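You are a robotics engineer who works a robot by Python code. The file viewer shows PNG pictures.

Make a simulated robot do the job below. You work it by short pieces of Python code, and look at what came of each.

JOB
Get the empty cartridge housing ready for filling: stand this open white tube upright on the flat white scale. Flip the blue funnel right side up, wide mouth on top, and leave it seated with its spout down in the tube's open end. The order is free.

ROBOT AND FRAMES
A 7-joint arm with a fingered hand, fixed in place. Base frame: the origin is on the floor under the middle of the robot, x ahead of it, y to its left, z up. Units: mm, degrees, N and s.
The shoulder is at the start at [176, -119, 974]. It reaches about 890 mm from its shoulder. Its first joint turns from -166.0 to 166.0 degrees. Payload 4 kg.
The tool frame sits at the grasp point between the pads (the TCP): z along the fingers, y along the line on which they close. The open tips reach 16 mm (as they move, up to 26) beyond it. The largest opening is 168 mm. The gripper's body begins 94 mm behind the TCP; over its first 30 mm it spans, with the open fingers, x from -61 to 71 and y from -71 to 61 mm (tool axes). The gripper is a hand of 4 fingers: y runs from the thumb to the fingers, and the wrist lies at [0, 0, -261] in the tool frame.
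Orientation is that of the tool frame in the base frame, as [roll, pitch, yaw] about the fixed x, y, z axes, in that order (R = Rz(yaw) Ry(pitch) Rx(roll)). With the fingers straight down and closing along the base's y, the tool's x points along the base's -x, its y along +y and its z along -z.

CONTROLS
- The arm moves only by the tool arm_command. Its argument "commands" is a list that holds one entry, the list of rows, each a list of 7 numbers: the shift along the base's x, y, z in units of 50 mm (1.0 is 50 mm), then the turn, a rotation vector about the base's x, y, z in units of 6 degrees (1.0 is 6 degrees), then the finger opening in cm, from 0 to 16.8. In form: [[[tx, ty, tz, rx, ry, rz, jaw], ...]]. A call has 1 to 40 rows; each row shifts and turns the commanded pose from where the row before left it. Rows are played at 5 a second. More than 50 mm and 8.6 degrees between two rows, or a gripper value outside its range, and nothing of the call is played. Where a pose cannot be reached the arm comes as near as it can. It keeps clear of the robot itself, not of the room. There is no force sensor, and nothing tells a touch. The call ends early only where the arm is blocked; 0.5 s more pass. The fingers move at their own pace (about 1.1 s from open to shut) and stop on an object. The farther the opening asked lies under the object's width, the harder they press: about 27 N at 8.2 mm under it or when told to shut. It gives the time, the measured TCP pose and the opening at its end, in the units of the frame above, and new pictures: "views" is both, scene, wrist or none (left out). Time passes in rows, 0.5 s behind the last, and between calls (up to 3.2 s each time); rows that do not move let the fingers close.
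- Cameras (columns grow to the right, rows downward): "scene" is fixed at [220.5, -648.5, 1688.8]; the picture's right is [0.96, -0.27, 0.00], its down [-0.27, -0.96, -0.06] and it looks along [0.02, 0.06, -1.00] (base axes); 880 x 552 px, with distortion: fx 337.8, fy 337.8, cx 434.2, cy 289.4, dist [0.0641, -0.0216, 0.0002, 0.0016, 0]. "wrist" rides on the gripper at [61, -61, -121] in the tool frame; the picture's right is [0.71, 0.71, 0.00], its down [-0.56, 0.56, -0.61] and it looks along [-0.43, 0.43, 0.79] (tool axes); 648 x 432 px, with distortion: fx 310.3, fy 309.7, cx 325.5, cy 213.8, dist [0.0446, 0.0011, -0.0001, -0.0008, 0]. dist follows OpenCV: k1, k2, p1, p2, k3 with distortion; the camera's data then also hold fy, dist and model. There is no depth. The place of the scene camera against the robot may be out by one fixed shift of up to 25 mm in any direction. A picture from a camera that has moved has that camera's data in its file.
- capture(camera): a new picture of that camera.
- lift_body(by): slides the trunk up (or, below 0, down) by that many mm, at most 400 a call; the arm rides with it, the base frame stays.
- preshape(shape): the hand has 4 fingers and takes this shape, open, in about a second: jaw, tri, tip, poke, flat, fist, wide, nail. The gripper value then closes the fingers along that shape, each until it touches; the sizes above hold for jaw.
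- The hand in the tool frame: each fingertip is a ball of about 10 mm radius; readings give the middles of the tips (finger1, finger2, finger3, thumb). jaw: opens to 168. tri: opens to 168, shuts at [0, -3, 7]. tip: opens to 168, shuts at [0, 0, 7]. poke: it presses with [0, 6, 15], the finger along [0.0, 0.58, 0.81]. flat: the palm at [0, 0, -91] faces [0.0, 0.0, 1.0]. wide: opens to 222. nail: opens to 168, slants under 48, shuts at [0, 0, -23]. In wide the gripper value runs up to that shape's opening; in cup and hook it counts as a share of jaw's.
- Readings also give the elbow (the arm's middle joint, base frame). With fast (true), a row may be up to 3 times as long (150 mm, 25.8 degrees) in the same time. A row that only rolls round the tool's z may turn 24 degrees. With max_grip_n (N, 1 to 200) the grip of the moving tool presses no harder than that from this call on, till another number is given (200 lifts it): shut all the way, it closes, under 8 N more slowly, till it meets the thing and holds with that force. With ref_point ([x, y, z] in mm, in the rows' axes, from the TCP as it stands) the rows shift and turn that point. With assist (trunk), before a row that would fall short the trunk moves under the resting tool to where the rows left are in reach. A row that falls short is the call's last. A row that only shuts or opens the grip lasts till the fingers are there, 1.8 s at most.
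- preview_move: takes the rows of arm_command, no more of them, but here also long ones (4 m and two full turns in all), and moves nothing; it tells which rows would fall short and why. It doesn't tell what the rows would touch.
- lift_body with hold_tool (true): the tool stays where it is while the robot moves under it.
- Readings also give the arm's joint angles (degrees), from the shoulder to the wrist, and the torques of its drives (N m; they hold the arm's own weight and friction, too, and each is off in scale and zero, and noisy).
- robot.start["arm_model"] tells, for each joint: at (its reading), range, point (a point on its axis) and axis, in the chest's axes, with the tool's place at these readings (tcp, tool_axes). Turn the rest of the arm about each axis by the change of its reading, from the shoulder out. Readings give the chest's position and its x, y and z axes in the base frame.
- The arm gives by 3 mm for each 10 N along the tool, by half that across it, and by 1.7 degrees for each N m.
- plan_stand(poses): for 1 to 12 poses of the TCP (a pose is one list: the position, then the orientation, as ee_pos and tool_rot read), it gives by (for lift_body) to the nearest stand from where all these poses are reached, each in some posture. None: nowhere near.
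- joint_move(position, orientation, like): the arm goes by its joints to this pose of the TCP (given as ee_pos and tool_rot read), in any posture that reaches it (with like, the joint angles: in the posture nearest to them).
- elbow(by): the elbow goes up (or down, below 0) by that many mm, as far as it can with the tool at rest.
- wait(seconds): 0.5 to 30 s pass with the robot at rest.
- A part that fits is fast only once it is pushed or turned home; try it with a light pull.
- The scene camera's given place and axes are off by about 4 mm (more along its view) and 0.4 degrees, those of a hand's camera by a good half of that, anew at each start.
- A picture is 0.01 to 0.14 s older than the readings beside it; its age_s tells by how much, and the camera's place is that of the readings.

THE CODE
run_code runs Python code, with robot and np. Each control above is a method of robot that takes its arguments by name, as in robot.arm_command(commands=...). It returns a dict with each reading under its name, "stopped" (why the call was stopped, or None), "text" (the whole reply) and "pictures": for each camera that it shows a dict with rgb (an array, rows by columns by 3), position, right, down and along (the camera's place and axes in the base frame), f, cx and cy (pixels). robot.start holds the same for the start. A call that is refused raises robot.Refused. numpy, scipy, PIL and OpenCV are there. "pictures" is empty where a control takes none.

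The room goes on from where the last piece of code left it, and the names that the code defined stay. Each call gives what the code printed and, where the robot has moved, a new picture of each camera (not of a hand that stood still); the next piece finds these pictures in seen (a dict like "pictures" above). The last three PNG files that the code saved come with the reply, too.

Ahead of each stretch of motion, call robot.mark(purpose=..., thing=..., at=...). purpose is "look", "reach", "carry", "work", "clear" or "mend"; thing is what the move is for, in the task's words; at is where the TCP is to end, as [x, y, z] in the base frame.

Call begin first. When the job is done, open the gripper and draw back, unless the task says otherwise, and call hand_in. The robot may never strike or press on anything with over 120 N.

Request:
begin()

```text
The code runs in /workdir/runs/start0.
time: 0.0
ee_pos: [469.5, -270.9, 1087.5]
tool_rot: [179.9, 0.0, 179.9]
gripper_width: 167.7
shape: jaw
fingertips: [[93.0, 0.4, 6.9], [0.5, 93.3, 6.7], [-93.2, -0.1, 6.4], [-0.1, -93.0, 6.5]]
joint angles: [45.6, -13.7, 2.8, 87.2, -20.0, 90.0, -101.8]
joint torques: [-0.91, 0.1, -9.98, -7.8, 0.03, -0.01, 0.07]
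elbow: [218.0, -143.2, 1315.0]
trunk travel left (down, up): [-537.0, 53.0]
chest position: [0.2, -0.4, 1053.2]
chest axes: [[1.0, 0.0, 0.0], [0.0, 1.0, 0.0], [0.0, 0.0, 1.0]]
at 0 s; pictures: scene, wrist
```

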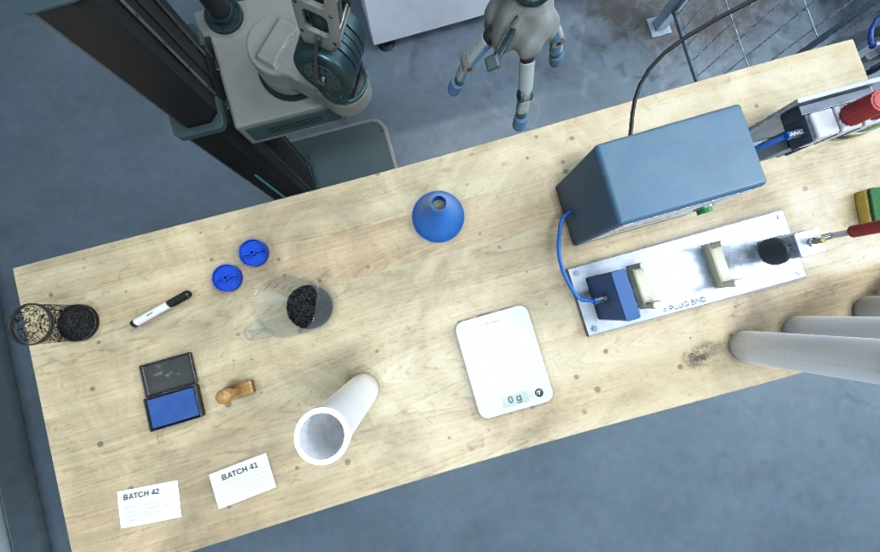

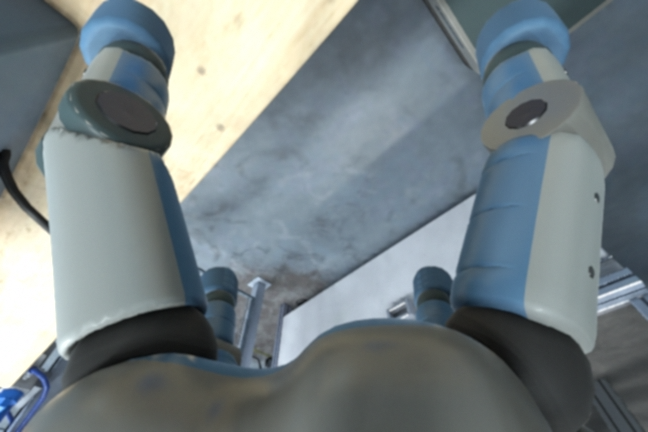

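```python
import cv2, json
from PIL import Image
s=robot.start
print(s.keys())
for k,v in s.items():
    if k not in('pictures',): print(k, v)
for c,p in s['pictures'].items():
    print(c,{k:(v if k!='rgb' else v.shape) for k,v in p.items()})
def crop(img,x0,y0,x1,y1,sc,name):
    im=Image.fromarray(img[y0:y1,x0:x1]).resize(((x1-x0)*sc,(y1-y0)*sc),Image.BICUBIC); im.save(name)
sc0=s['pictures']['scene']
crop(sc0['rgb'],0,0,880,552,2,'a.png')
crop(sc0['rgb'],390,170,490,260,10,'b.png')
crop(sc0['rgb'],280,350,400,480,8,'c.png')
```

```text
dict_keys(['stopped', 'text', 'time', 'ee_pos', 'tool_rot', 'gripper_width', 'shape', 'fingertips', 'joint angles', 'joint torques', 'elbow', 'trunk travel left (down, up)', 'chest position', 'chest axes', 'pictures', 'arm_model'])
stopped None
text time: 0.0
ee_pos: [469.5, -270.9, 1087.5]
tool_rot: [179.9, 0.0, 179.9]
gripper_width: 167.7
shape: jaw
fingertips: [[93.0, 0.4, 6.9], [0.5, 93.3, 6.7], [-93.2, -0.1, 6.4], [-0.1, -93.0, 6.5]]
joint angles: [45.6, -13.7, 2.8, 87.2, -20.0, 90.0, -101.8]
joint torques: [-0.91, 0.1, -9.98, -7.8, 0.03, -0.01, 0.07]
elbow: [218.0, -143.2, 1315.0]
trunk travel left (down, up): [-537.0, 53.0]
chest position: [0.2, -0.4, 1053.2]
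chest axes: [[1.0, 0.0, 0.0], [0.0, 1.0, 0.0], [0.0, 0.0, 1.0]]
time 0.0
ee_pos [469.5, -270.9, 1087.5]
tool_rot [179.9, 0.0, 179.9]
gripper_width 167.7
shape jaw
fingertips [[93.0, 0.4, 6.9], [0.5, 93.3, 6.7], [-93.2, -0.1, 6.4], [-0.1, -93.0, 6.5]]
joint angles [45.6, -13.7, 2.8, 87.2, -20.0, 90.0, -101.8]
joint torques [-0.91, 0.1, -9.98, -7.8, 0.03, -0.01, 0.07]
elbow [218.0, -143.2, 1315.0]
trunk travel left (down, up) [-537.0, 53.0]
chest position [0.2, -0.4, 1053.2]
chest axes [[1.0, 0.0, 0.0], [0.0, 1.0, 0.0], [0.0, 0.0, 1.0]]
arm_model {'at': [45.55, -13.69, 2.77, 87.23, -20.04, 89.99, -101.83], 'range': [[-164.0, 164.0], [-135.0, 135.0], [-84.0, 118.0], [2.0, 147.0], [-84.0, 84.0], [-115.0, 115.0], [-172.0, 172.0]], 'point': [[60.0, 0.0, -159.7], [176.2, -118.5, -79.7], [176.2, -118.5, 0.1], [217.5, -144.1, 260.3], [397.2, -255.7, 296.2], [470.5, -271.1, 296.2], [470.5, -271.1, 226.2]], 'axis': [[0.0, 0.0, -1.0], [0.0, 0.0, -1.0], [0.5278, 0.8493, 0.0], [0.5278, 0.8493, 0.0], [-0.0001, 0.0, -1.0], [0.2049, 0.9788, 0.0], [0.0, 0.0, -1.0]], 'slides': [False, False, False, False, False, False, False], 'tcp': [470.5, -271.1, 35.5], 'tool_axes': [[-1.0, 0.0, 0.0], [0.0, 1.0, 0.0], [0.0, 0.0, -1.0]]}
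scene {'position': array([ 220.5, -648.5, 1688.8]), 'right': array([ 0.9631, -0.2693,  0.    ]), 'down': array([-0.2688, -0.9613, -0.0598]), 'along': array([ 0.0161,  0.0576, -0.9982]), 'f': 337.8, 'cx': 434.2, 'cy': 289.4, 'fy': 337.8, 'dist': array([ 0.0641, -0.0216,  0.0002,  0.0016,  0.    ]), 'model': 'radial', 'age_s': 0.087, 'rgb': (552, 880, 3)}
wrist {'position': array([ 408.7, -333.3, 1210. ]), 'right': array([-7.061e-01,  7.081e-01, -4.000e-04]), 'down': array([0.5575, 0.5564, 0.6161]), 'along': array([ 0.4364,  0.4348, -0.7877]), 'f': 310.3, 'cx': 325.5, 'cy': 213.8, 'fy': 309.7, 'dist': array([ 0.0446,  0.0011, -0.0001, -0.0008,  0.    ]), 'model': 'radial', 'age_s': 0.086, 'rgb': (432, 648, 3)}
at 0 s; pictures: a.png, b.png, c.png
```

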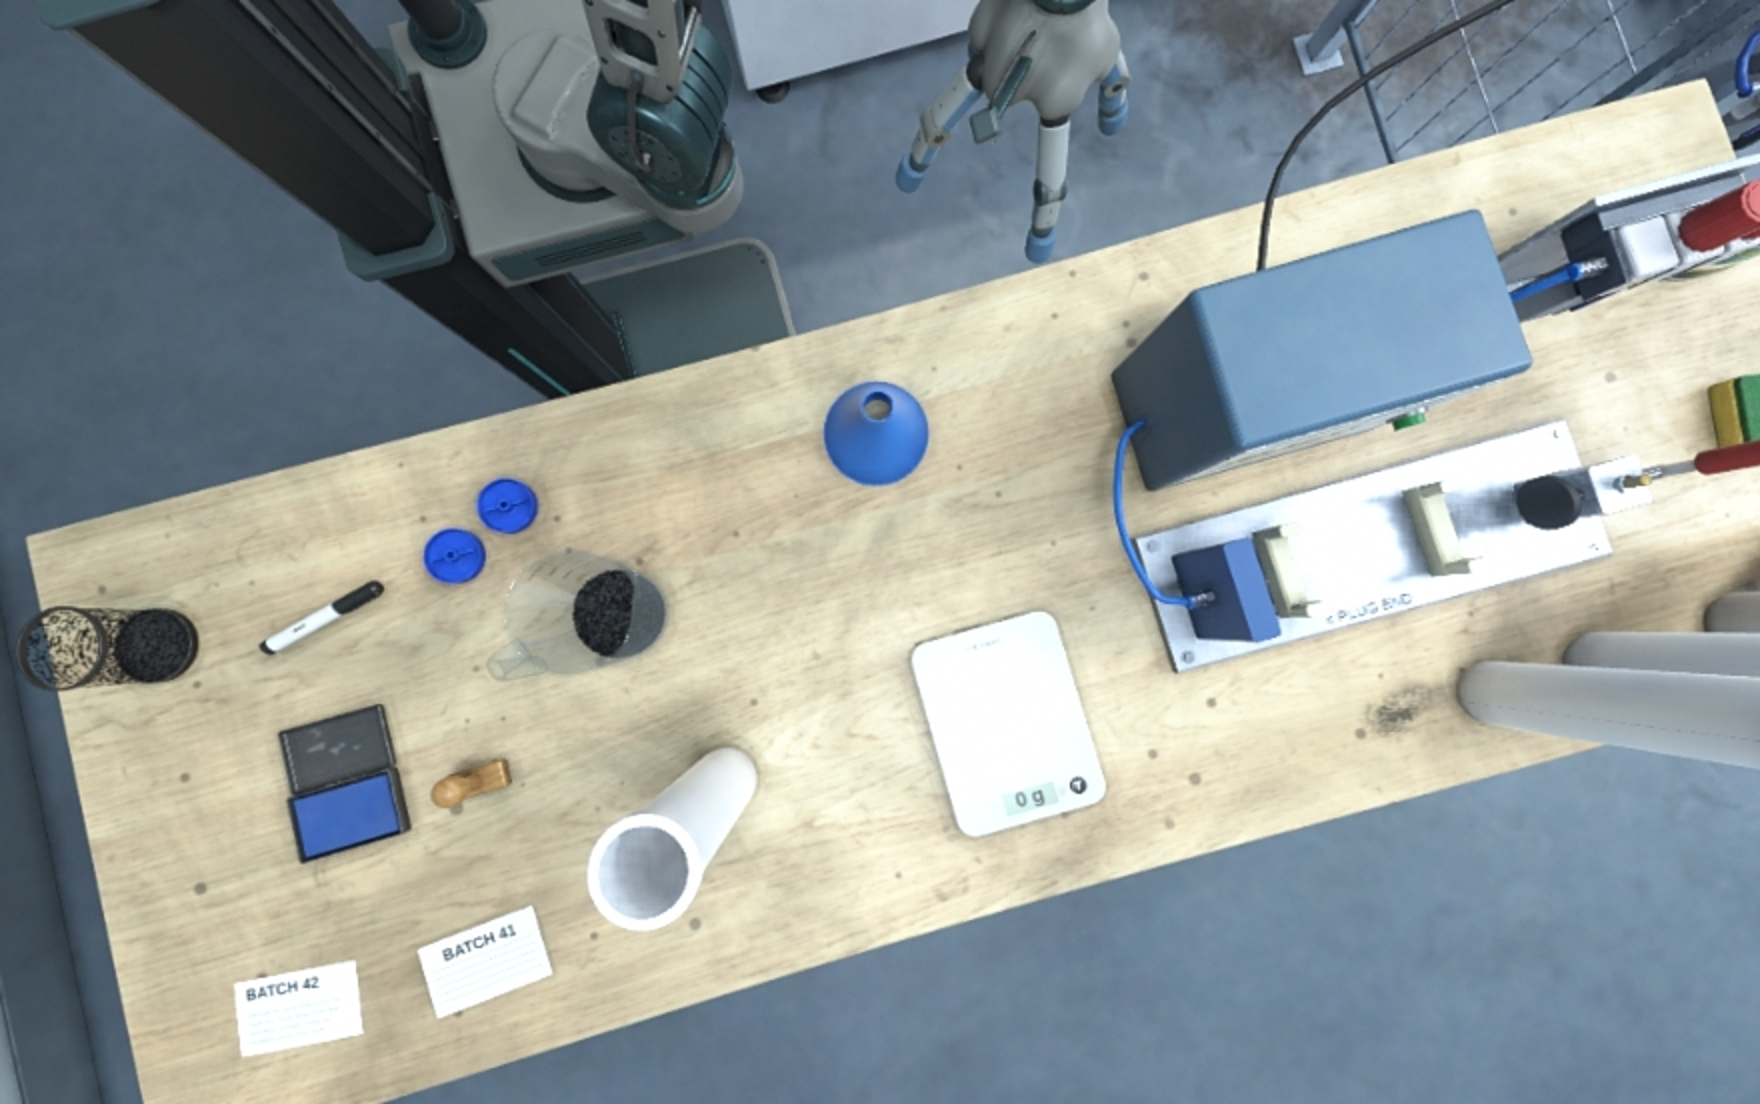

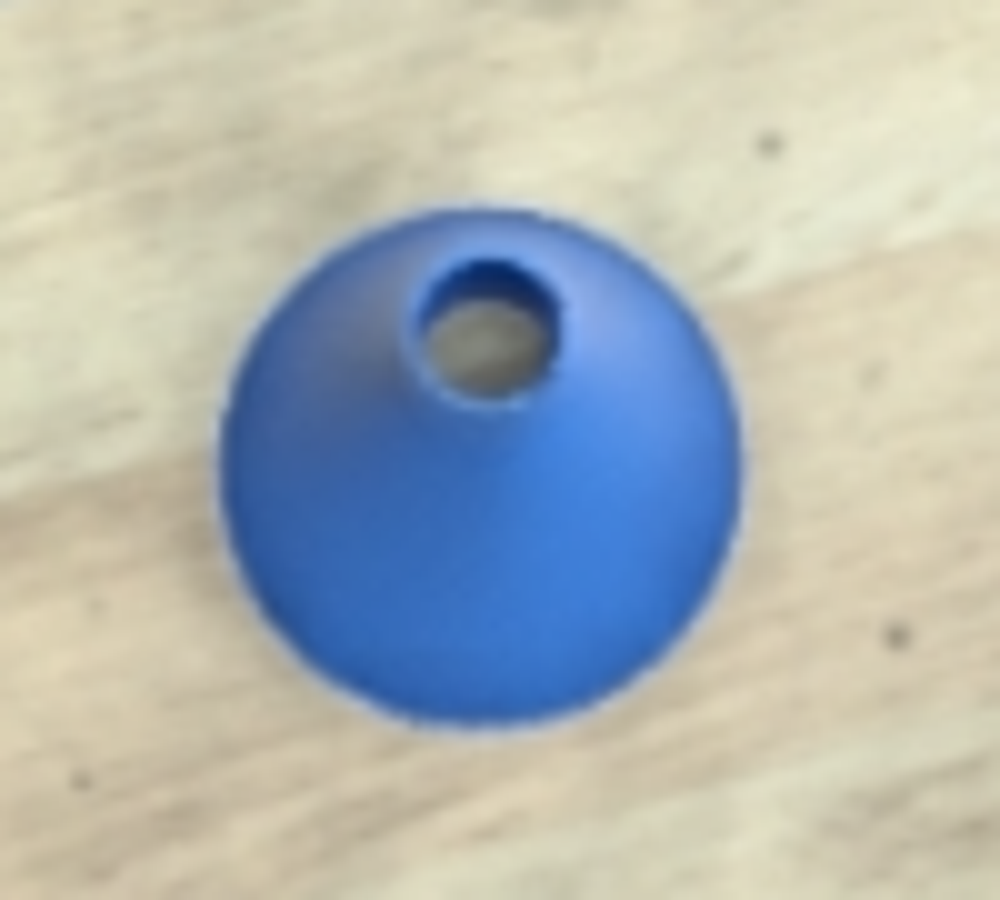

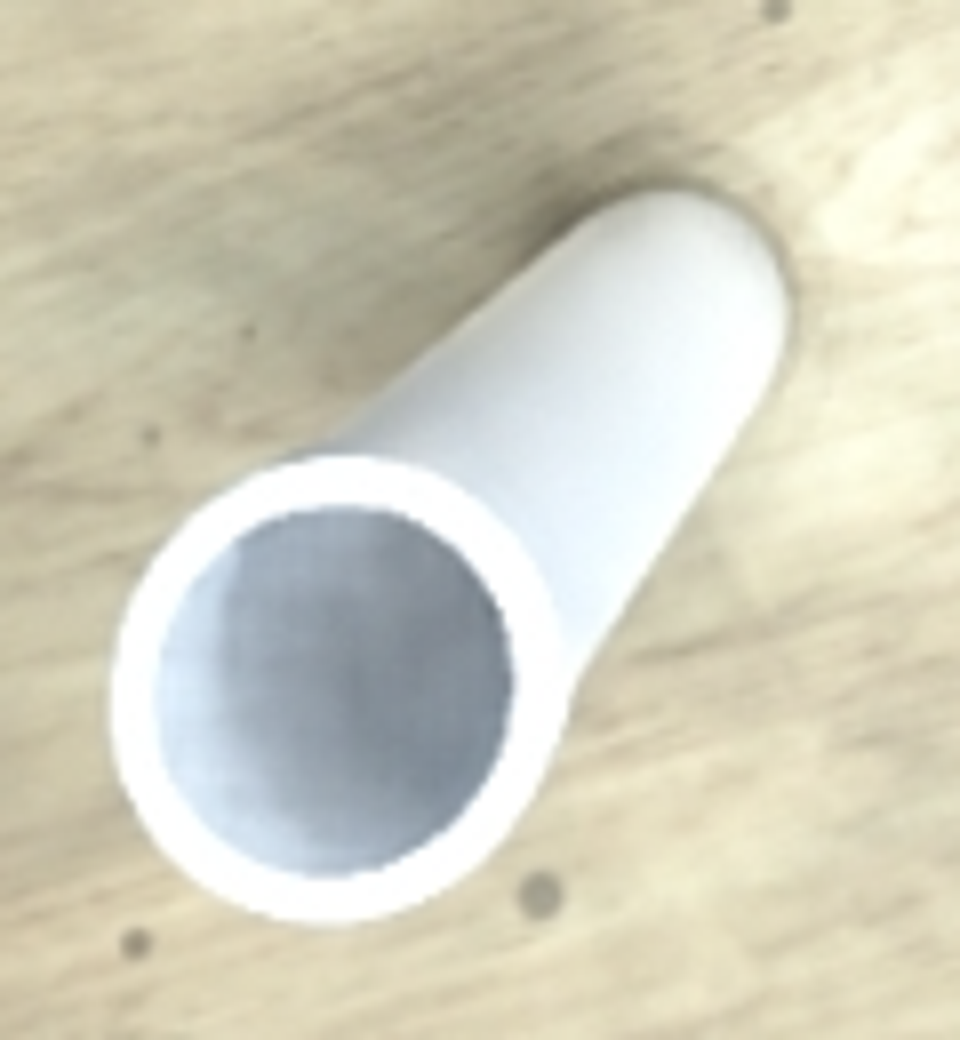

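```python
from scipy.spatial.transform import Rotation as Rot
def K(p): return np.array([[p['f'],0,p['cx']],[0,p.get('fy',p['f']),p['cy']],[0,0,1.]])
def Rc(p): return np.array([p['right'],p['down'],p['along']])
def ray(p,u,v):
    x=cv2.undistortPointsIter(np.array([[[u,v]]],float),K(p),np.array(p['dist']),None,None,(3,100,1e-9))[0,0]
    d=Rc(p).T@np.array([x[0],x[1],1]); return d/np.linalg.norm(d)
def atz(p,u,v,z,off=np.zeros(3)):
    d=ray(p,u,v); o=p['position']+off; return o+d*(z-o[2])/d[2]
def proj(p,P,off=np.zeros(3)):
    P=np.atleast_2d(P).astype(float); q=(P-p['position']-off)@Rc(p).T
    return cv2.projectPoints(q.reshape(-1,1,3),np.zeros(3),np.zeros(3),K(p),np.array(p['dist']))[0].reshape(-1,2)
def RT(r): return Rot.from_euler('xyz',r['tool_rot'],degrees=True).as_matrix()
def tips(r): return np.array(r['ee_pos'])+np.array(r['fingertips'])@RT(r).T
T=tips(s); print(T); print(proj(sc0,T))
w0=s['pictures']['wrist']; print(proj(w0,T))
crop(sc0['rgb'],430,0,590,140,7,'a.png')
crop(w0['rgb'],0,0,648,432,2,'b.png')
crop(sc0['rgb'],440,290,570,430,7,'c.png')
```

```text
[[ 376.5008608  -270.32564293 1080.60070864]
 [ 469.16286006 -177.58771786 1080.96284934]
 [ 562.69970301 -271.15149421 1081.09983521]
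 [ 469.43770436 -363.88854662 1080.83769436]]
[[460.79280311  88.06632013]
 [496.05218977  25.59420409]
 [559.65872476  59.72967412]
 [523.78686055 122.66664637]]
[[511.82928574  40.76004859]
 [433.37558304 278.85800317]
 [222.18576674 279.16423658]
 [146.23895914  39.89632711]]
at 0 s; pictures: a.png, b.png, c.png
```

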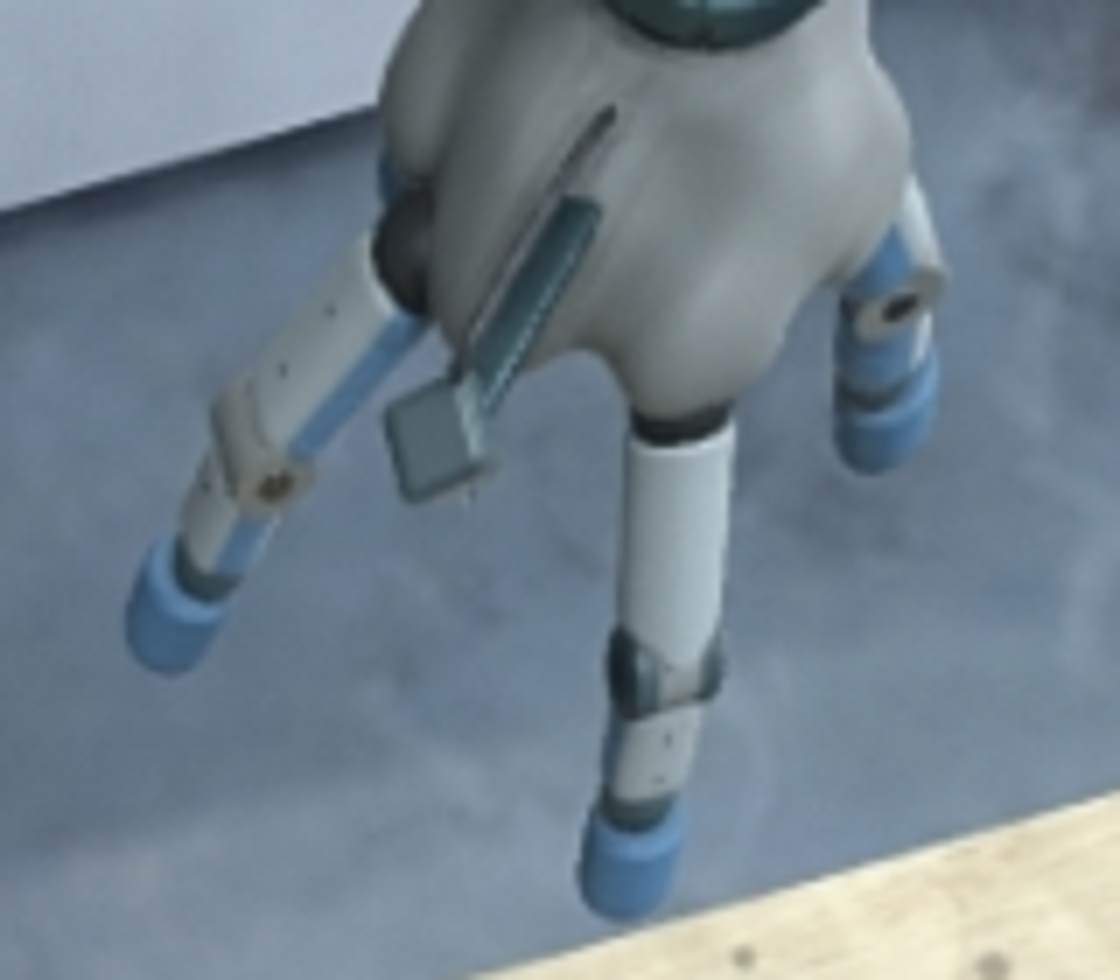

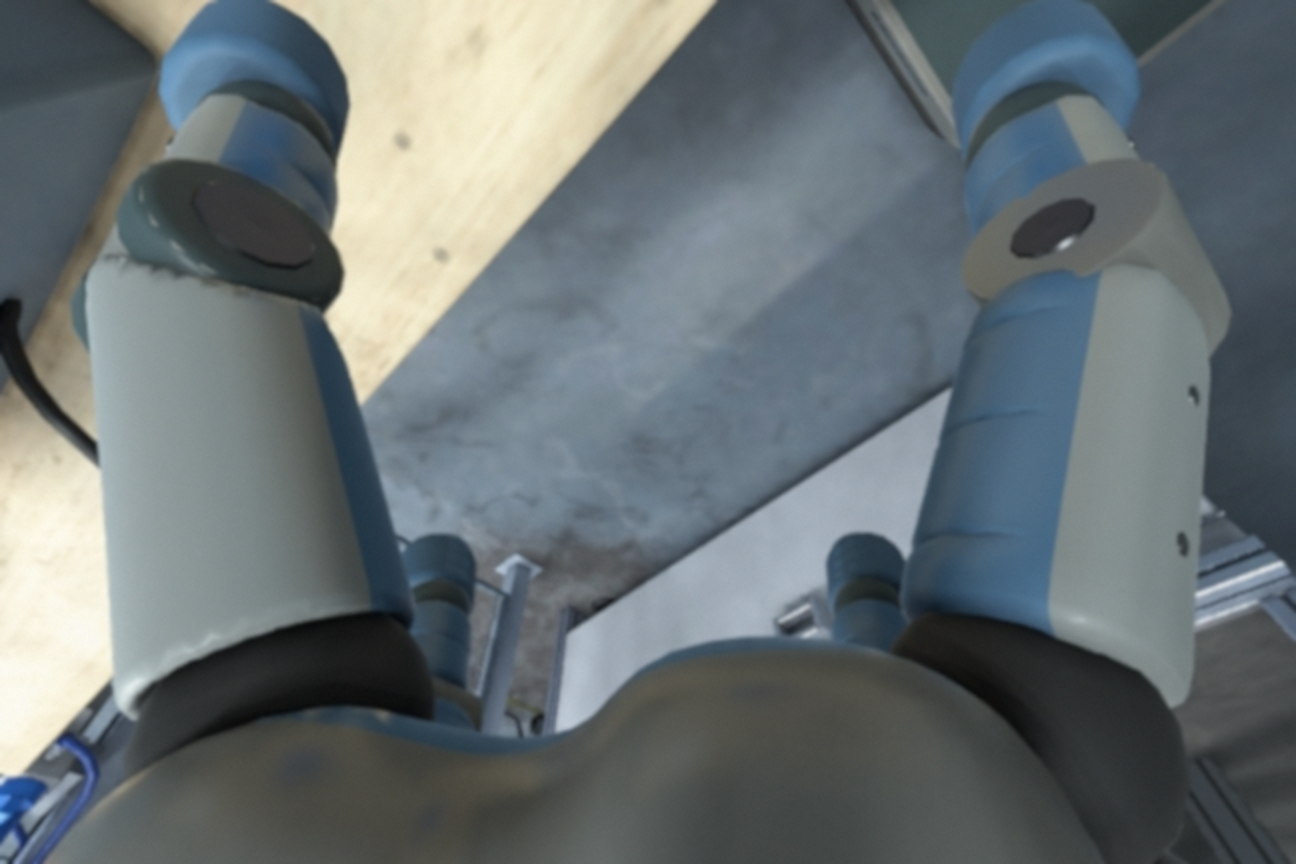

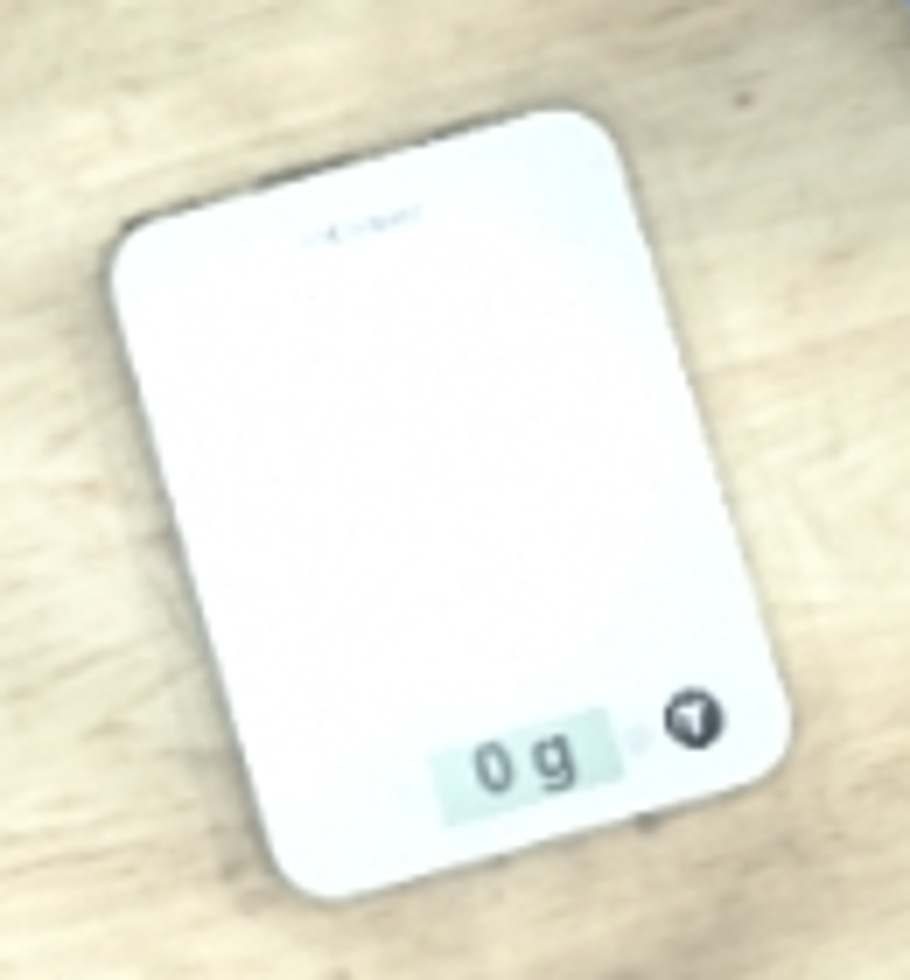

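```python
for z in (750,800,850,900,950):
    print(z)
    for nm,(u,v) in dict(k1=(201,70),k2=(220,127),box=(79,31),e1=(358,0),e2=(182,202)).items():
        P=atz(w0,u,v,z); print('  ',nm,P.round(0),proj(sc0,P,np.array([9,-2,0])).round(1)*2)
crop(sc0['rgb'],480,110,620,230,8,'a.png')
crop(w0['rgb'],0,0,380,260,3,'b.png')
```

```text
750
   k1 [ 607. -376.  750.] [[1075.  358.]]
   k2 [ 658. -313.  750.] [[1098.   305.6]]
   box [ 675. -503.  750.] [[1148.8  431.2]]
   e1 [ 404. -283.  750.] [[917.2 335. ]]
   e2 [ 828. -282.  750.] [[1210.8  250.2]]
800
   k1 [ 585. -371.  800.] [[1070.   344.6]]
   k2 [ 631. -315.  800.] [[1091.6  295.2]]
   box [ 646. -485.  800.] [[1139.2  413.2]]
   e1 [ 404. -289.  800.] [[921.6 323. ]]
   e2 [ 782. -288.  800.] [[1197.6  243.2]]
850
   k1 [ 564. -366.  850.] [[1064.2  329.6]]
   k2 [ 604. -318.  850.] [[1084.4  283.6]]
   box [ 617. -466.  850.] [[1128.4  393.4]]
   e1 [ 405. -294.  850.] [[926.2 309.6]]
   e2 [ 737. -293.  850.] [[1182.8  235.2]]
900
   k1 [ 542. -362.  900.] [[1057.8  312.6]]
   k2 [ 577. -320.  900.] [[1076.4  270.6]]
   box [ 588. -448.  900.] [[1116.4  371. ]]
   e1 [ 405. -299.  900.] [[931.6 294.4]]
   e2 [ 691. -299.  900.] [[1166.2  226.2]]
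950
   k1 [ 521. -357.  950.] [[1050.6  293.4]]
   k2 [ 550. -322.  950.] [[1067.2  255.8]]
   box [ 559. -429.  950.] [[1102.8  345.4]]
   e1 [ 406. -305.  950.] [[937.6 277. ]]
   e2 [ 646. -305.  950.] [[1147.6  216.2]]
at 0 s; pictures: a.png, b.png
```

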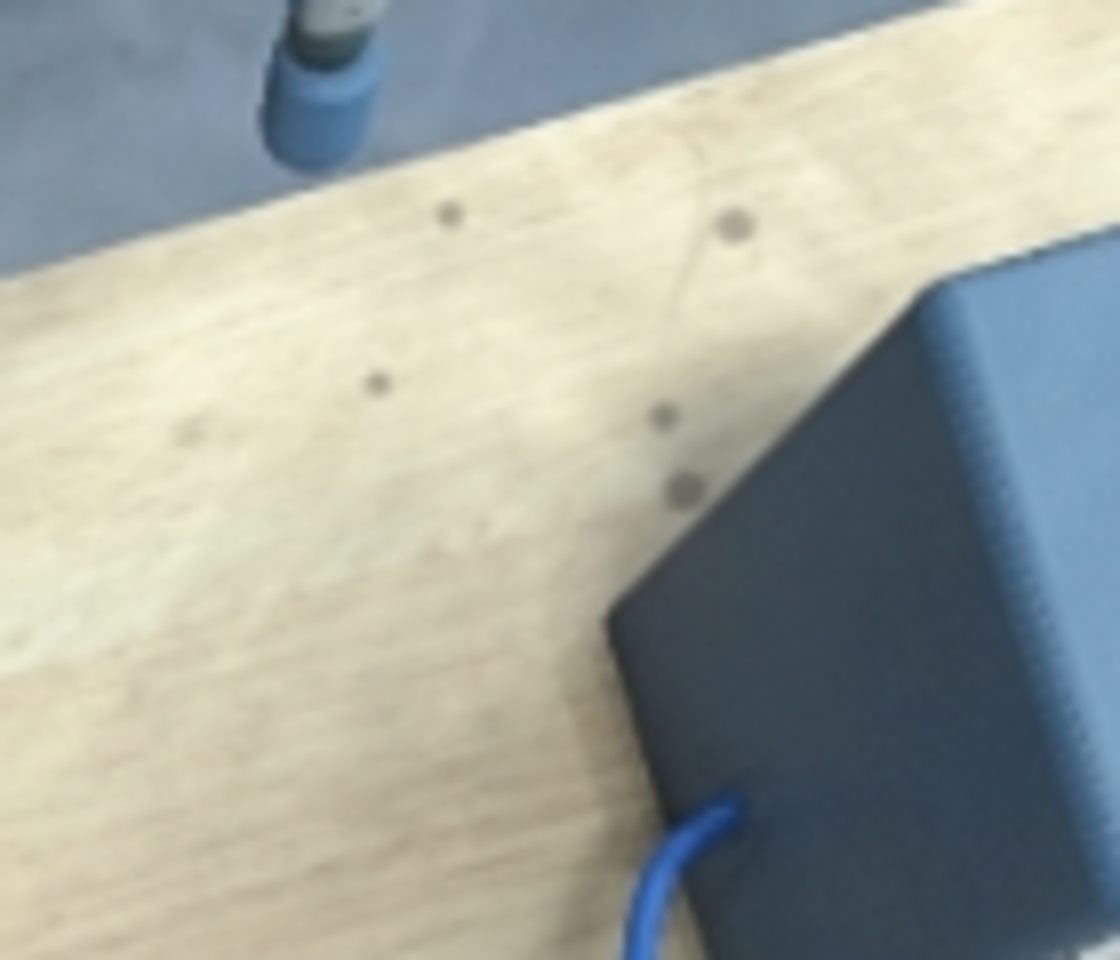

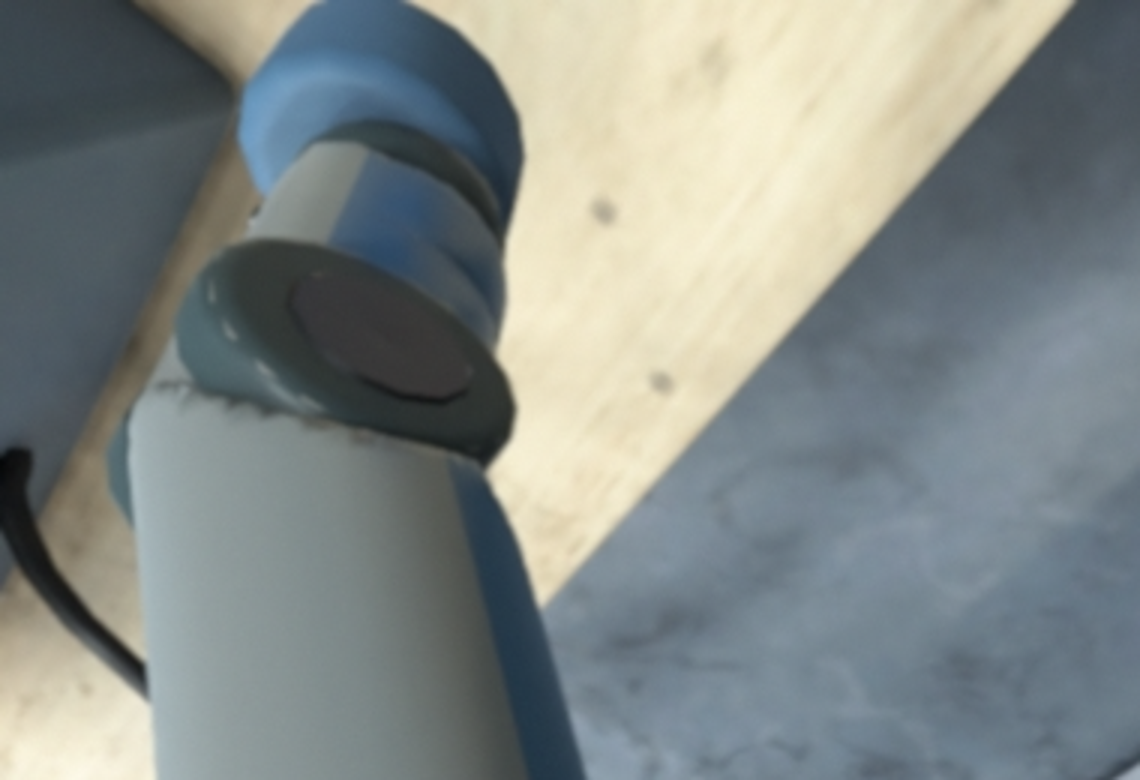

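```python
from scipy.optimize import least_squares
kn=[((526.6,157.4),(200.5,69.8)),((535.75,136.25),(219.8,126.8)),((503.25,163.5),(236.8,20.2)),((555.5,187),(78.2,30.2))]
tipobs=[(0,(454.1,88.8)),(3,(519.5,124.1)),(2,(555.2,60.2))]
def res(x):
    off=x[:3]; z=x[3]; r=[]
    for a,b in kn:
        r+=list(proj(sc0,atz(w0,*b,z),off)[0]-a)
    for i,a in tipobs: r+=list((proj(sc0,T[i],off)[0]-a)*0.7)
    r+=list(off/15)
    return r
o=least_squares(res,[0,0,0,900]); print(o.x,np.round(o.fun,1))
off=o.x[:3]; ZT=o.x[3]
# funnel outline
img=sc0['rgb'].astype(float)
def edgepts(img,c,r0,r1,f,angs,sign=1):
    from scipy.ndimage import map_coordinates, gaussian_filter1d
    F=f(img); out=[]
    for a in angs:
        rr=np.arange(r0,r1,0.1); d=np.array([np.cos(np.radians(a)),np.sin(np.radians(a))])
        v=map_coordinates(F,[c[1]+rr*d[1],c[0]+rr*d[0]],order=3)
        g=sign*np.gradient(gaussian_filter1d(v,4)); i=np.argmax(g); out.append(np.array(c)+rr[i]*d)
    return np.array(out)
def fitc(P):
    P=np.array(P)[:,:2]; A=np.c_[2*P,np.ones(len(P))]; b=(P**2).sum(1); x=np.linalg.lstsq(A,b,rcond=None)[0]
    r=np.sqrt(x[2]+x[0]**2+x[1]**2); return x[:2].round(1),round(r,1),round(np.std(np.linalg.norm(P-x[:2],axis=1)),2)
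lum=lambda i:i.mean(2)
e=edgepts(img,(437.7,216),22,30,lum,range(0,360,10))
print('funnel mouth',fitc([atz(sc0,*q,ZT,off) for q in e]))
e2=edgepts(img,(438.5,202.6),5,9,lambda i:i[...,2],range(0,360,15))
for h in (60,80,100,120,140): print('spout in',h,fitc([atz(sc0,*q,ZT+h,off) for q in e2]))
eo=edgepts(img,(322,435.5),25,33,lum,range(20,260,8),-1)
ei=edgepts(img,(321.5,436),19,26,lum,range(0,360,8),1)
eb=edgepts(img,(363,389),12,20,lum,range(-120,20,8),-1)
print('base',fitc([atz(sc0,*q,ZT,off) for q in eb]))
for h in (220,250,280,300,330,350): print('tube',h,fitc([atz(sc0,*q,ZT+h,off) for q in eo]),fitc([atz(sc0,*q,ZT+h,off) for q in ei]))
for q in [(454.5,322),(525.5,302.5),(555,398.5),(481,420)]: print(atz(sc0,*q,ZT+15,off).round(0))
```

```text
[ 16.35799215   4.13886785  -8.6550221  905.49851372] [ 0.8 -0.3  0.8 -0.2  1.1 -0.4  1.  -0.6 -0.7  0.5 -1.8  0.4 -1.4  0.5
  1.1  0.3 -0.6]
funnel mouth (array([ 302.8, -438. ]), np.float64(60.8), np.float64(0.26))
spout in 60 (array([ 307.7, -425.9]), np.float64(15.0), np.float64(0.26))
spout in 80 (array([ 305.8, -432. ]), np.float64(14.6), np.float64(0.26))
spout in 100 (array([ 303.8, -438.1]), np.float64(14.2), np.float64(0.25))
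spout in 120 (array([ 301.8, -444.2]), np.float64(13.8), np.float64(0.24))
spout in 140 (array([ 299.8, -450.3]), np.float64(13.4), np.float64(0.23))
base (array([  33.5, -772.3]), np.float64(34.7), np.float64(0.21))
tube 220 (array([  12., -787.]), np.float64(44.2), np.float64(0.23)) (array([  11.5, -787.1]), np.float64(35.0), np.float64(0.23))
tube 250 (array([  24.2, -779.3]), np.float64(41.8), np.float64(0.22)) (array([  23.7, -779.3]), np.float64(33.1), np.float64(0.22))
tube 280 (array([  36.3, -771.6]), np.float64(39.4), np.float64(0.21)) (array([  35.9, -771.6]), np.float64(31.2), np.float64(0.21))
tube 300 (array([  44.4, -766.4]), np.float64(37.8), np.float64(0.2)) (array([  44. , -766.5]), np.float64(29.9), np.float64(0.2))
tube 330 (array([  56.6, -758.7]), np.float64(35.4), np.float64(0.19)) (array([  56.2, -758.8]), np.float64(28.1), np.float64(0.19))
tube 350 (array([  64.7, -753.6]), np.float64(33.8), np.float64(0.18)) (array([  64.4, -753.6]), np.float64(26.8), np.float64(0.18))
[ 273. -683.  920.]
[ 438. -684.  920.]
[ 438. -901.  920.]
[ 270. -903.  920.]
at 0 s; pictures: none, as the robot has not moved
```

```python
am=s['arm_model']; q0=np.array(am['at']); RNG=np.array(am['range']); PT=np.array(am['point']); AX=np.array(am['axis'])
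def fk(q,cz=1053.2,full=False):
    R=np.eye(3); t=np.zeros(3); pts=[]
    for i in range(7):
        pts.append(R@PT[i]+t)
        Ri=Rot.from_rotvec(AX[i]*np.radians(q[i]-q0[i])).as_matrix()
        t=R@(PT[i]-Ri@PT[i])+t; R=R@Ri
    c=np.array([0,0,cz])
    p=R@np.array(am['tcp'])+t+c; Rt=R@np.array(am['tool_axes']).T
    return (p,Rt,np.array(pts)+c) if full else (p,Rt)
def ik(p,R,qi,cz=1053.2,w=0.02,mid=0.01):
    def f(q):
        a,b=fk(q,cz)
        return np.r_[a-p,Rot.from_matrix(b@R.T).as_rotvec()*300,w*(q-qi),mid*100*((q-RNG.mean(1))/(RNG[:,1]-RNG[:,0])*2)**5]
    o=least_squares(f,np.clip(qi,RNG[:,0]+.1,RNG[:,1]-.1),bounds=(RNG[:,0],RNG[:,1]))
    return o.x,np.linalg.norm(o.fun[:6])
print(fk(q0))
def R_from(z,v,ax):
    # tool z along z, tool direction ax (in xy) along v
    z=np.array(z,float); z/=np.linalg.norm(z); v=np.array(v,float); v-=z*(v@z); v/=np.linalg.norm(v)
    a=np.array([ax[0],ax[1],0.]); a/=np.linalg.norm(a); ez=np.array([0,0,1.])
    return np.c_[v,np.cross(z,v),z]@np.c_[a,np.cross(ez,a),ez].T
def hd(az,pitch=0): 
    a,p=np.radians([az,pitch]); return np.array([np.cos(a)*np.cos(p),np.sin(a)*np.cos(p),-np.sin(p)])
for nm,uv,h in [('beaker base',(308,306),0),('beaker top',(284,304),130),('beaker handle',(246,334),120),('lid1',(254,253),10),('lid2',(227,278),10),('box c1',(556,187),0),('box c2',(575,245),0),('box top1',(598,145),150),('box top2',(620,224),150),('cable',(558,250),40),('plate',(568,270),5),('plate2',(588,335),5),('stamp',(255,386),0),('edge',(318,188),0),('edge',(520,133),0),('far edge',(480,463),0)]:
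    print(nm,atz(sc0,*uv,ZT+h,off).round(0))
im=cv2.resize(sc0['rgb'][350:480,280:400],None,fx=8,fy=8,interpolation=cv2.INTER_CUBIC).copy()
def circ(c,r,n=60,ax=(0,0,1)):
    ax=np.array(ax,float); ax/=np.linalg.norm(ax); a=np.cross(ax,[1,0.1,0]); a/=np.linalg.norm(a); b=np.cross(ax,a)
    t=np.linspace(0,2*np.pi,n); return np.array(c)+r*(np.outer(np.cos(t),a)+np.outer(np.sin(t),b))
for h,r in ((0,34.7),(90,34.7),(180,34.7),(270,34.7),(275,39.7)):
    q=(proj(sc0,circ([33.5,-772.3,ZT+h],r),off)+.5-[280,350])*8
    cv2.polylines(im,[q.astype(np.int32)],True,(255,0,0),1)
Image.fromarray(im).save('a.png')
crop(sc0['rgb'],200,230,350,350,7,'b.png')
```

```text
(array([ 470.5, -271.1, 1088.7]), array([[-1.,  0.,  0.],
       [ 0.,  1.,  0.],
       [ 0.,  0., -1.]]))
beaker base [ -37. -559.  905.]
beaker top [ -33. -557. 1035.]
beaker handle [-119. -592. 1025.]
lid1 [-119. -412.  915.]
lid2 [-190. -451.  915.]
box c1 [ 584. -447.  905.]
box c2 [ 587. -588.  905.]
box top1 [ 612. -431. 1055.]
box top2 [ 608. -584. 1055.]
cable [ 531. -592.  945.]
plate [ 553. -639.  910.]
plate2 [ 552. -790.  910.]
stamp [-192. -699.  905.]
edge [  53. -301.  905.]
edge [ 539. -303.  905.]
far edge [ 243. -994.  905.]
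at 0 s; pictures: a.png, b.png
```

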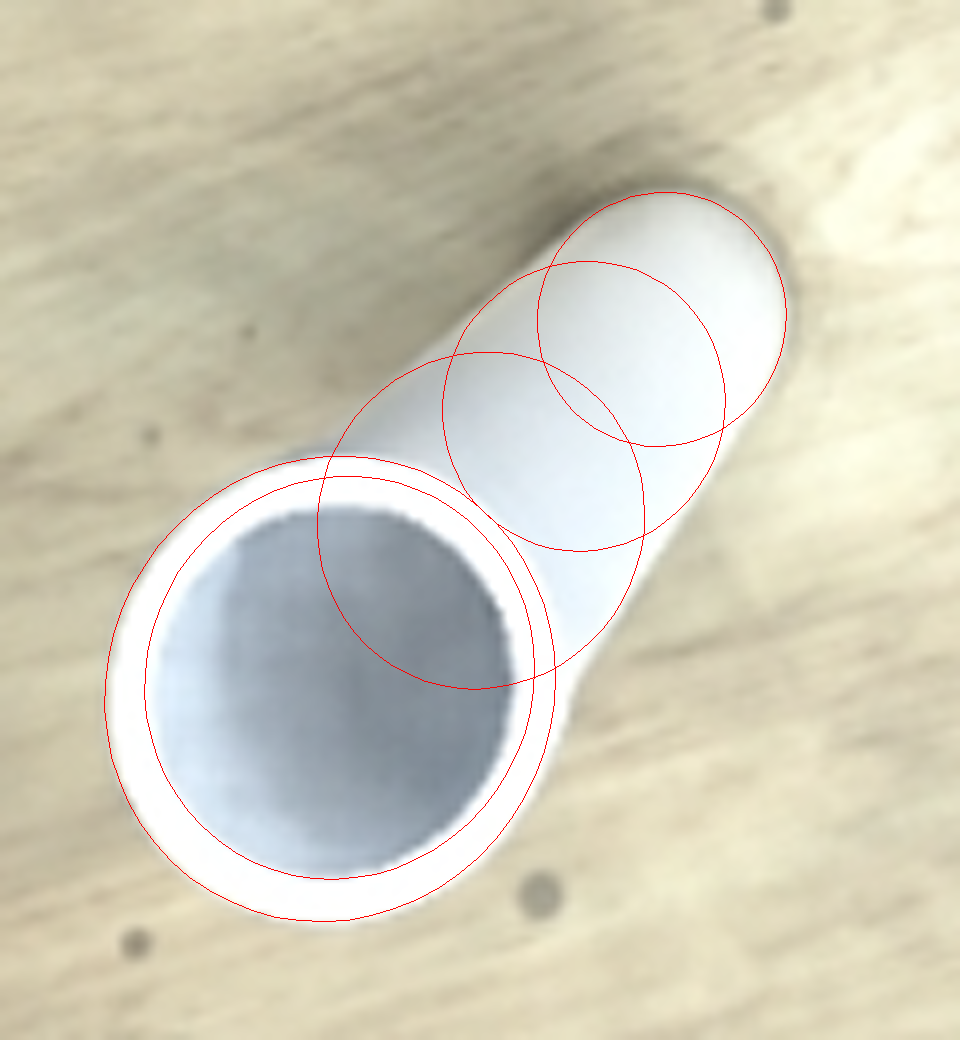

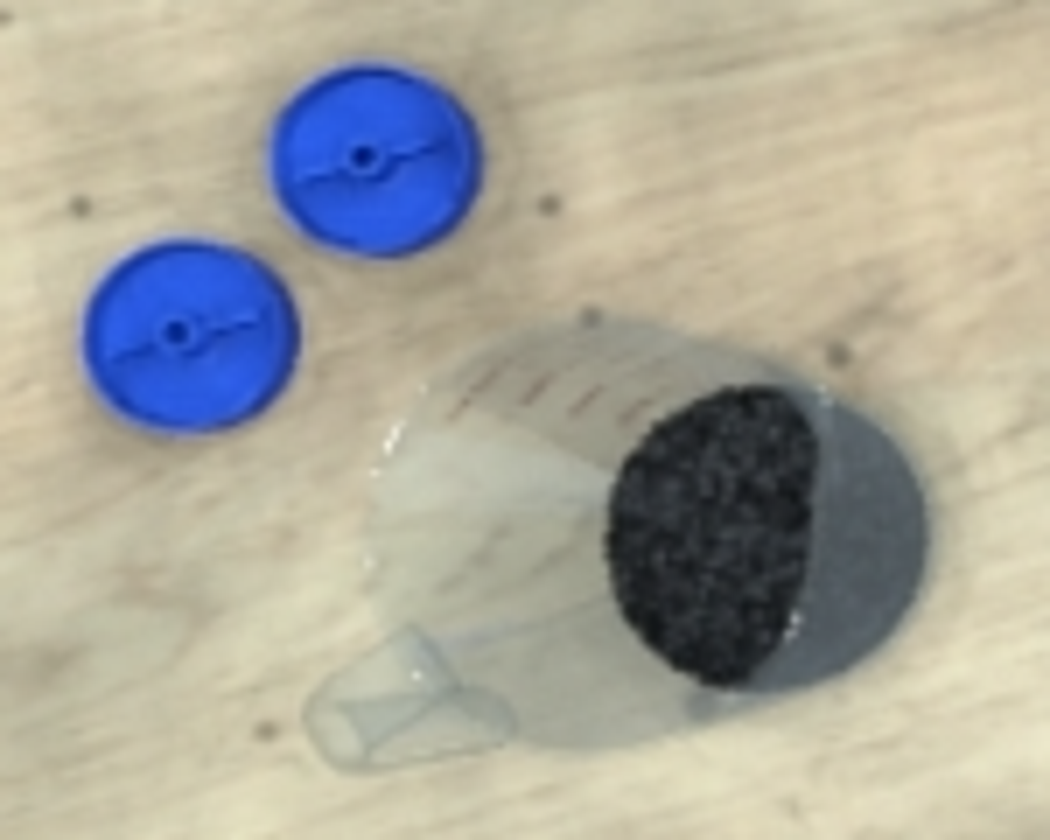

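```python
np.set_printoptions(suppress=True,linewidth=200)
def path_ik(poses,qi,cz=1053.2,n=6,start=None):
    out=[]; q=qi.copy(); p0,R0=fk(q,cz) if start is None else start
    for p,R in poses:
        rv=Rot.from_matrix(R@R0.T).as_rotvec(); em=0
        for k in range(1,n+1):
            q,e=ik(p0+(p-p0)*k/n,Rot.from_rotvec(rv*k/n).as_matrix()@R0,q,cz); em=max(em,e)
        out.append((q.copy(),em)); p0,R0=p,R
    return out
F=np.array([303,-438,ZT]); up=np.array([0,0,1.]); CAM=(1,-1); TH=(0,-1)
for az in (165,180,195,210,225,0,-20,-40):
  for camrel in (0,90,-90):
    m=hd(az); P1=F+[0,0,92]
    R1=R_from(-up,hd(az+camrel),CAM)
    k=np.cross(-up,m); R2=Rot.from_rotvec(k*np.radians(85)).as_matrix()@R1
    P2=np.array([300,-480,ZT+68])-m*50
    P3=P2+m*50; P3[2]=ZT+95
    R3=R_from(hd(az+180,52),up,TH)
    o=path_ik([(P1,R1),(P2,R2),(P2+[0,0,150],R1),(P3,R3)],q0,n=4)
    print(az,camrel,*[f'{np.round(q).astype(int)} {e:.0f}' for q,e in (o[0],o[1],o[3])])
```

```text
165 0 [ 62  -2   3 105   0  72 -90] 0 [  34    3   52   93   84   51 -147] 235 [ 164  -97   70    2  -78   60 -150] 7
165 90 [  87  -38    9   98    0   73 -169] 0 [  68  -24   55   72  -42  115 -110] 223 [ 164  -97   70    2  -78   60 -150] 7
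165 -90 [ 49  18   5 103   0  72  -7] 0 [ 34   3  52  93  84  51 -57] 235 [-11  95  66   5  84 115  32] 55
180 0 [  65   -5    4  105    0   72 -104] 0 [  25   11   52   95   84   40 -153] 192 [ 158  -88   61   24  -76   54 -172] 0
180 90 [ 134  -87   42   48  -33   90 -148] 0 [  72  -34   53   74  -52  115 -104] 234 [ 158  -88   61   24  -76   54 -172] 7
180 -90 [ 51  15   4 104   0  72 -21] 0 [ 25  11  52  95  84  40 -63] 192 [  7  77  55  28  84 115  13] 68
195 0 [  67  -10    4  104    0   72 -118] 0 [  12   24   52   93   84   29 -161] 143 [ 147  -78   60   24  -84   54 -172] 36
195 90 [ 133  -85   43   48  -39   90 -158] 0 [  75  -45   52   77  -61  115 -100] 249 [ 147  -78   60   24  -84   54 -172] 36
195 -90 [ 53  12   4 104   0  72 -35] 0 [ 12  24  52  93  84  29 -71] 143 [ 26  57  46  46  84 115  -3] 67
210 0 [  71  -15    4  104    0   72 -131] 0 [  -6   44   55   86   84   17 -170] 90 [ 143  -79   60   24  -84   58 -172] 102
210 90 [ 126  -76   43   47  -60   90 -155] 0 [ 78 -55  50  80 -68 115 -96] 269 [ 143  -79   60   24  -84   58 -172] 102
210 -90 [ 55   9   4 104   0  72 -49] 0 [ -6  44  55  86  84  17 -80] 90 [ 40  39  43  56  82 115 -14] 59
225 0 [  75  -21    5  103    0   72 -144] 0 [ -20   58   58   84   84    7 -172] 36 [ 139  -80   58   26  -84   62 -172] 168
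225 90 [ 123  -73   43   47  -68   90 -163] 0 [ 80 -67  48  86 -73 115 -91] 294 [ 139  -80   58   26  -84   62 -172] 168
225 -90 [ 57   5   4 105   0  72 -63] 0 [-28  68  63  71  84   7 -90] 35 [ 49  27  42  59  74 115 -18] 49
0 0 [ 122  -80   46   42  -84   97 -172] 81 [ 164  -86   71    2  -84   29 -172] 248 [ -20 -135  -84  147  -84   46 -120] 449
0 90 [ 51  15   4 104   0  72 -21] 0 [164 -76  66  69 -84   2   0] 5 [ 74 -21  42  59 -68 115  18] 43
0 -90 [ 134  -87   42   48  -33   90 -148] 0 [ 164  -77   69   59  -84    4 -172] 17 [ 74 -21  42  59 -68 115  18] 43
-20 0 [ 118  -66   43   47  -84   90 -172] 5 [ 164  -86   68    2  -84   37 -172] 238 [  51 -135  -55  147  -84   95 -172] 473
-20 90 [ 48  19   5 103   0  72  -2] 0 [ 67  68  44 137 -84  25 -49] 0 [ 67 -10  43  58 -49 115  14] 34
-20 -90 [  85  -35    8   99    0   73 -165] 0 [ 164  -85   40  102  -60  -15 -172] 71 [ 67 -10  43  58 -49 115  14] 34
-40 0 [ 123  -72   43   47  -70   90 -166] 0 [ 164  -87   65    2  -82   46 -172] 260 [  90  -89   27   91  -84  113 -172] 521
-40 90 [ 45  23   5 102   0  72  16] 0 [ 31 113  44 140 -84  13 -50] 0 [ 64  -4  45  55 -27 115   8] 30
-40 -90 [  77  -23    5  102    0   72 -149] 0 [ 164 -103   32  130  -39  -59 -172] 19 [ 64  -4  45  55 -27 115   8] 30
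at 0 s; pictures: none, as the robot has not moved
```

```python
def rotm(ax,deg):
    a=np.radians(deg); x,y,z=ax; Kx=np.array([[0,-z,y],[z,0,-x],[-y,x,0]]); return np.eye(3)+np.sin(a)*Kx+(1-np.cos(a))*Kx@Kx
AXn=AX/np.linalg.norm(AX,axis=1)[:,None]; TA=np.array(am['tool_axes']).T; TC=np.array(am['tcp'])
def fkj(q,cz):
    R=np.eye(3); t=np.zeros(3); pts=[]; axs=[]
    for i in range(7):
        pts.append(R@PT[i]+t); axs.append(R@AXn[i])
        Ri=rotm(AXn[i],q[i]-q0[i]); t=R@(PT[i]-Ri@PT[i])+t; R=R@Ri
    c=np.array([0,0,cz]); return R@TC+t+c,R@TA,np.array(pts)+c,np.array(axs)
MID=RNG.mean(1); HALF=(RNG[:,1]-RNG[:,0])/2
def ik2(p,R,q,cz,it=60,ns=0.3):
    q=np.array(q,float)
    for _ in range(it):
        a,b,pts,axs=fkj(q,cz)
        e=np.r_[p-a,Rot.from_matrix(R@b.T).as_rotvec()*300]
        J=np.vstack([np.cross(axs,a-pts).T,axs.T*300])*np.pi/180
        u=(q-MID)/HALF
        g=-ns*u**7*10
        free=np.ones(7)
        for _2 in range(2):
            Jf=J*free
            Ji=Jf.T@np.linalg.inv(Jf@Jf.T+0.02*np.eye(6)); dq=Ji@e+free*(g-Ji@Jf@g)
            free=free*~(((q>=RNG[:,1]-.01)&(dq>0))|((q<=RNG[:,0]+.01)&(dq<0)))
        mx=np.abs(dq).max()
        if mx>10: dq*=10/mx
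        q=np.clip(q+dq,RNG[:,0],RNG[:,1])
        if mx<0.05: break
    a,b,pts,axs=fkj(q,cz)
    return q,np.linalg.norm(np.r_[p-a,Rot.from_matrix(R@b.T).as_rotvec()*300])
def marg(q): return np.min(np.minimum(q-RNG[:,0],RNG[:,1]-q))
rng=np.random.default_rng(0)
def best(p,R,cz,n=6):
    b=None
    for i in range(n):
        qi=np.array([rng.uniform(0,160),rng.uniform(-90,90),rng.uniform(0,70),rng.uniform(40,130),rng.uniform(-60,60),rng.uniform(-30,90),rng.uniform(-120,120)])
        q,e=ik2(p,R,qi,cz,40)
        sc=marg(q) if e<3 else -e
        if b is None or sc>b[0]: b=(sc,q)
    return b
import time; t=time.time()
for cz in (1053,900):
 for az in (180,200,220,240,270,300,320,340,0):
    m=hd(az); C=np.array([300,-480,ZT])
    P2=C-m*50+[0,0,68]; R2=R_from(hd(az,5),up,CAM)
    P3=C+[0,0,95]; R3=R_from(hd(az+180,52),up,TH)
    a=best(P2,R2,cz); b=best(P3,R3,cz)
    print(cz,az,round(a[0]),a[1].round(),round(b[0]),b[1].round())
print(time.time()-t)
```

```text
1053 180 -199 [  13.   31.   52.   82.   84.   34. -172.] 19 [ 60.  42.  15. 106. -65.  48. 132.]
1053 200 -131 [   3.   37.   51.   93.   84.   22. -163.] 12 [105. -24.  29.  83. -72.  50. 143.]
1053 220 -69 [-26.  67.  62.  71.  84.   8. 172.] -30 [ 99. -18.  36.  75. -84.  57. 138.]
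1053 240 5 [-62. 102.  75.  47.  79.  -1. 167.] -41 [ 60.  12.  40.  63.  66. 115. -21.]
1053 270 1 [  87. -104.   43.  143.   83.   17. -127.] -32 [ 64.   3.  43.  58.  32. 115.  -9.]
1053 300 0 [-10. 135.  44. 136. -84. -25.  48.] -31 [ 57.   8.  45.  55.  -8. 115.   2.]
1053 320 9 [155. -85.  42. 135. -74. -59.  60.] -32 [ 60.   2.  43.  57. -30. 115.   9.]
1053 340 4 [148. -61.  46. 124. -80. -22.  59.] -34 [ 66.  -9.  42.  59. -50. 115.  15.]
1053 0 -6 [164. -76.  65.  71. -84.   2.  89.] -57 [  32.   16.   37.   76.   84.   61. -128.]
900 180 -249 [ -9.  56.  42.  83.  84.  19. 168.] -16 [ 108.  -29.   17.   68.  -84.   52. -172.]
900 200 -155 [-19.  65.  44.  71.  84.  11. 163.] -62 [114. -38.  22.  66. -84.  51. 172.]
900 220 -69 [-34.  78.  49.  62.  84.   6. 157.] -90 [ 87. -31.  23.  56.  72. 115.  15.]
900 240 5 [-59.  99.  56.  49.  79.   2. 149.] -105 [ 72.  -8.  21.  64.  54. 115.   4.]
900 270 11 [-24.  83.  -1. 136.  37. -33. 161.] -114 [ 63.   4.  25.  64.  24. 115.  -0.]
900 300 5 [ -1. 130.   2. 140. -73. -13.  85.] -117 [ 58.   7.  25.  65.  -7. 115.  -1.]
900 320 6 [146. -84.  -6. 141. -27. -36. 117.] -114 [ 56.  10.  24.  64. -26. 115.   0.]
900 340 15 [149. -63.  15. 121. -69. -14.  92.] -180 [  42.    8.   16.   88.   84.   70. -113.]
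900 0 -17 [164. -78.  46.  68. -84.   3. 111.] -104 [ 45.  25.  20.  62. -63. 115.  -8.]
10.087120532989502
at 0 s; pictures: none, as the robot has not moved
```

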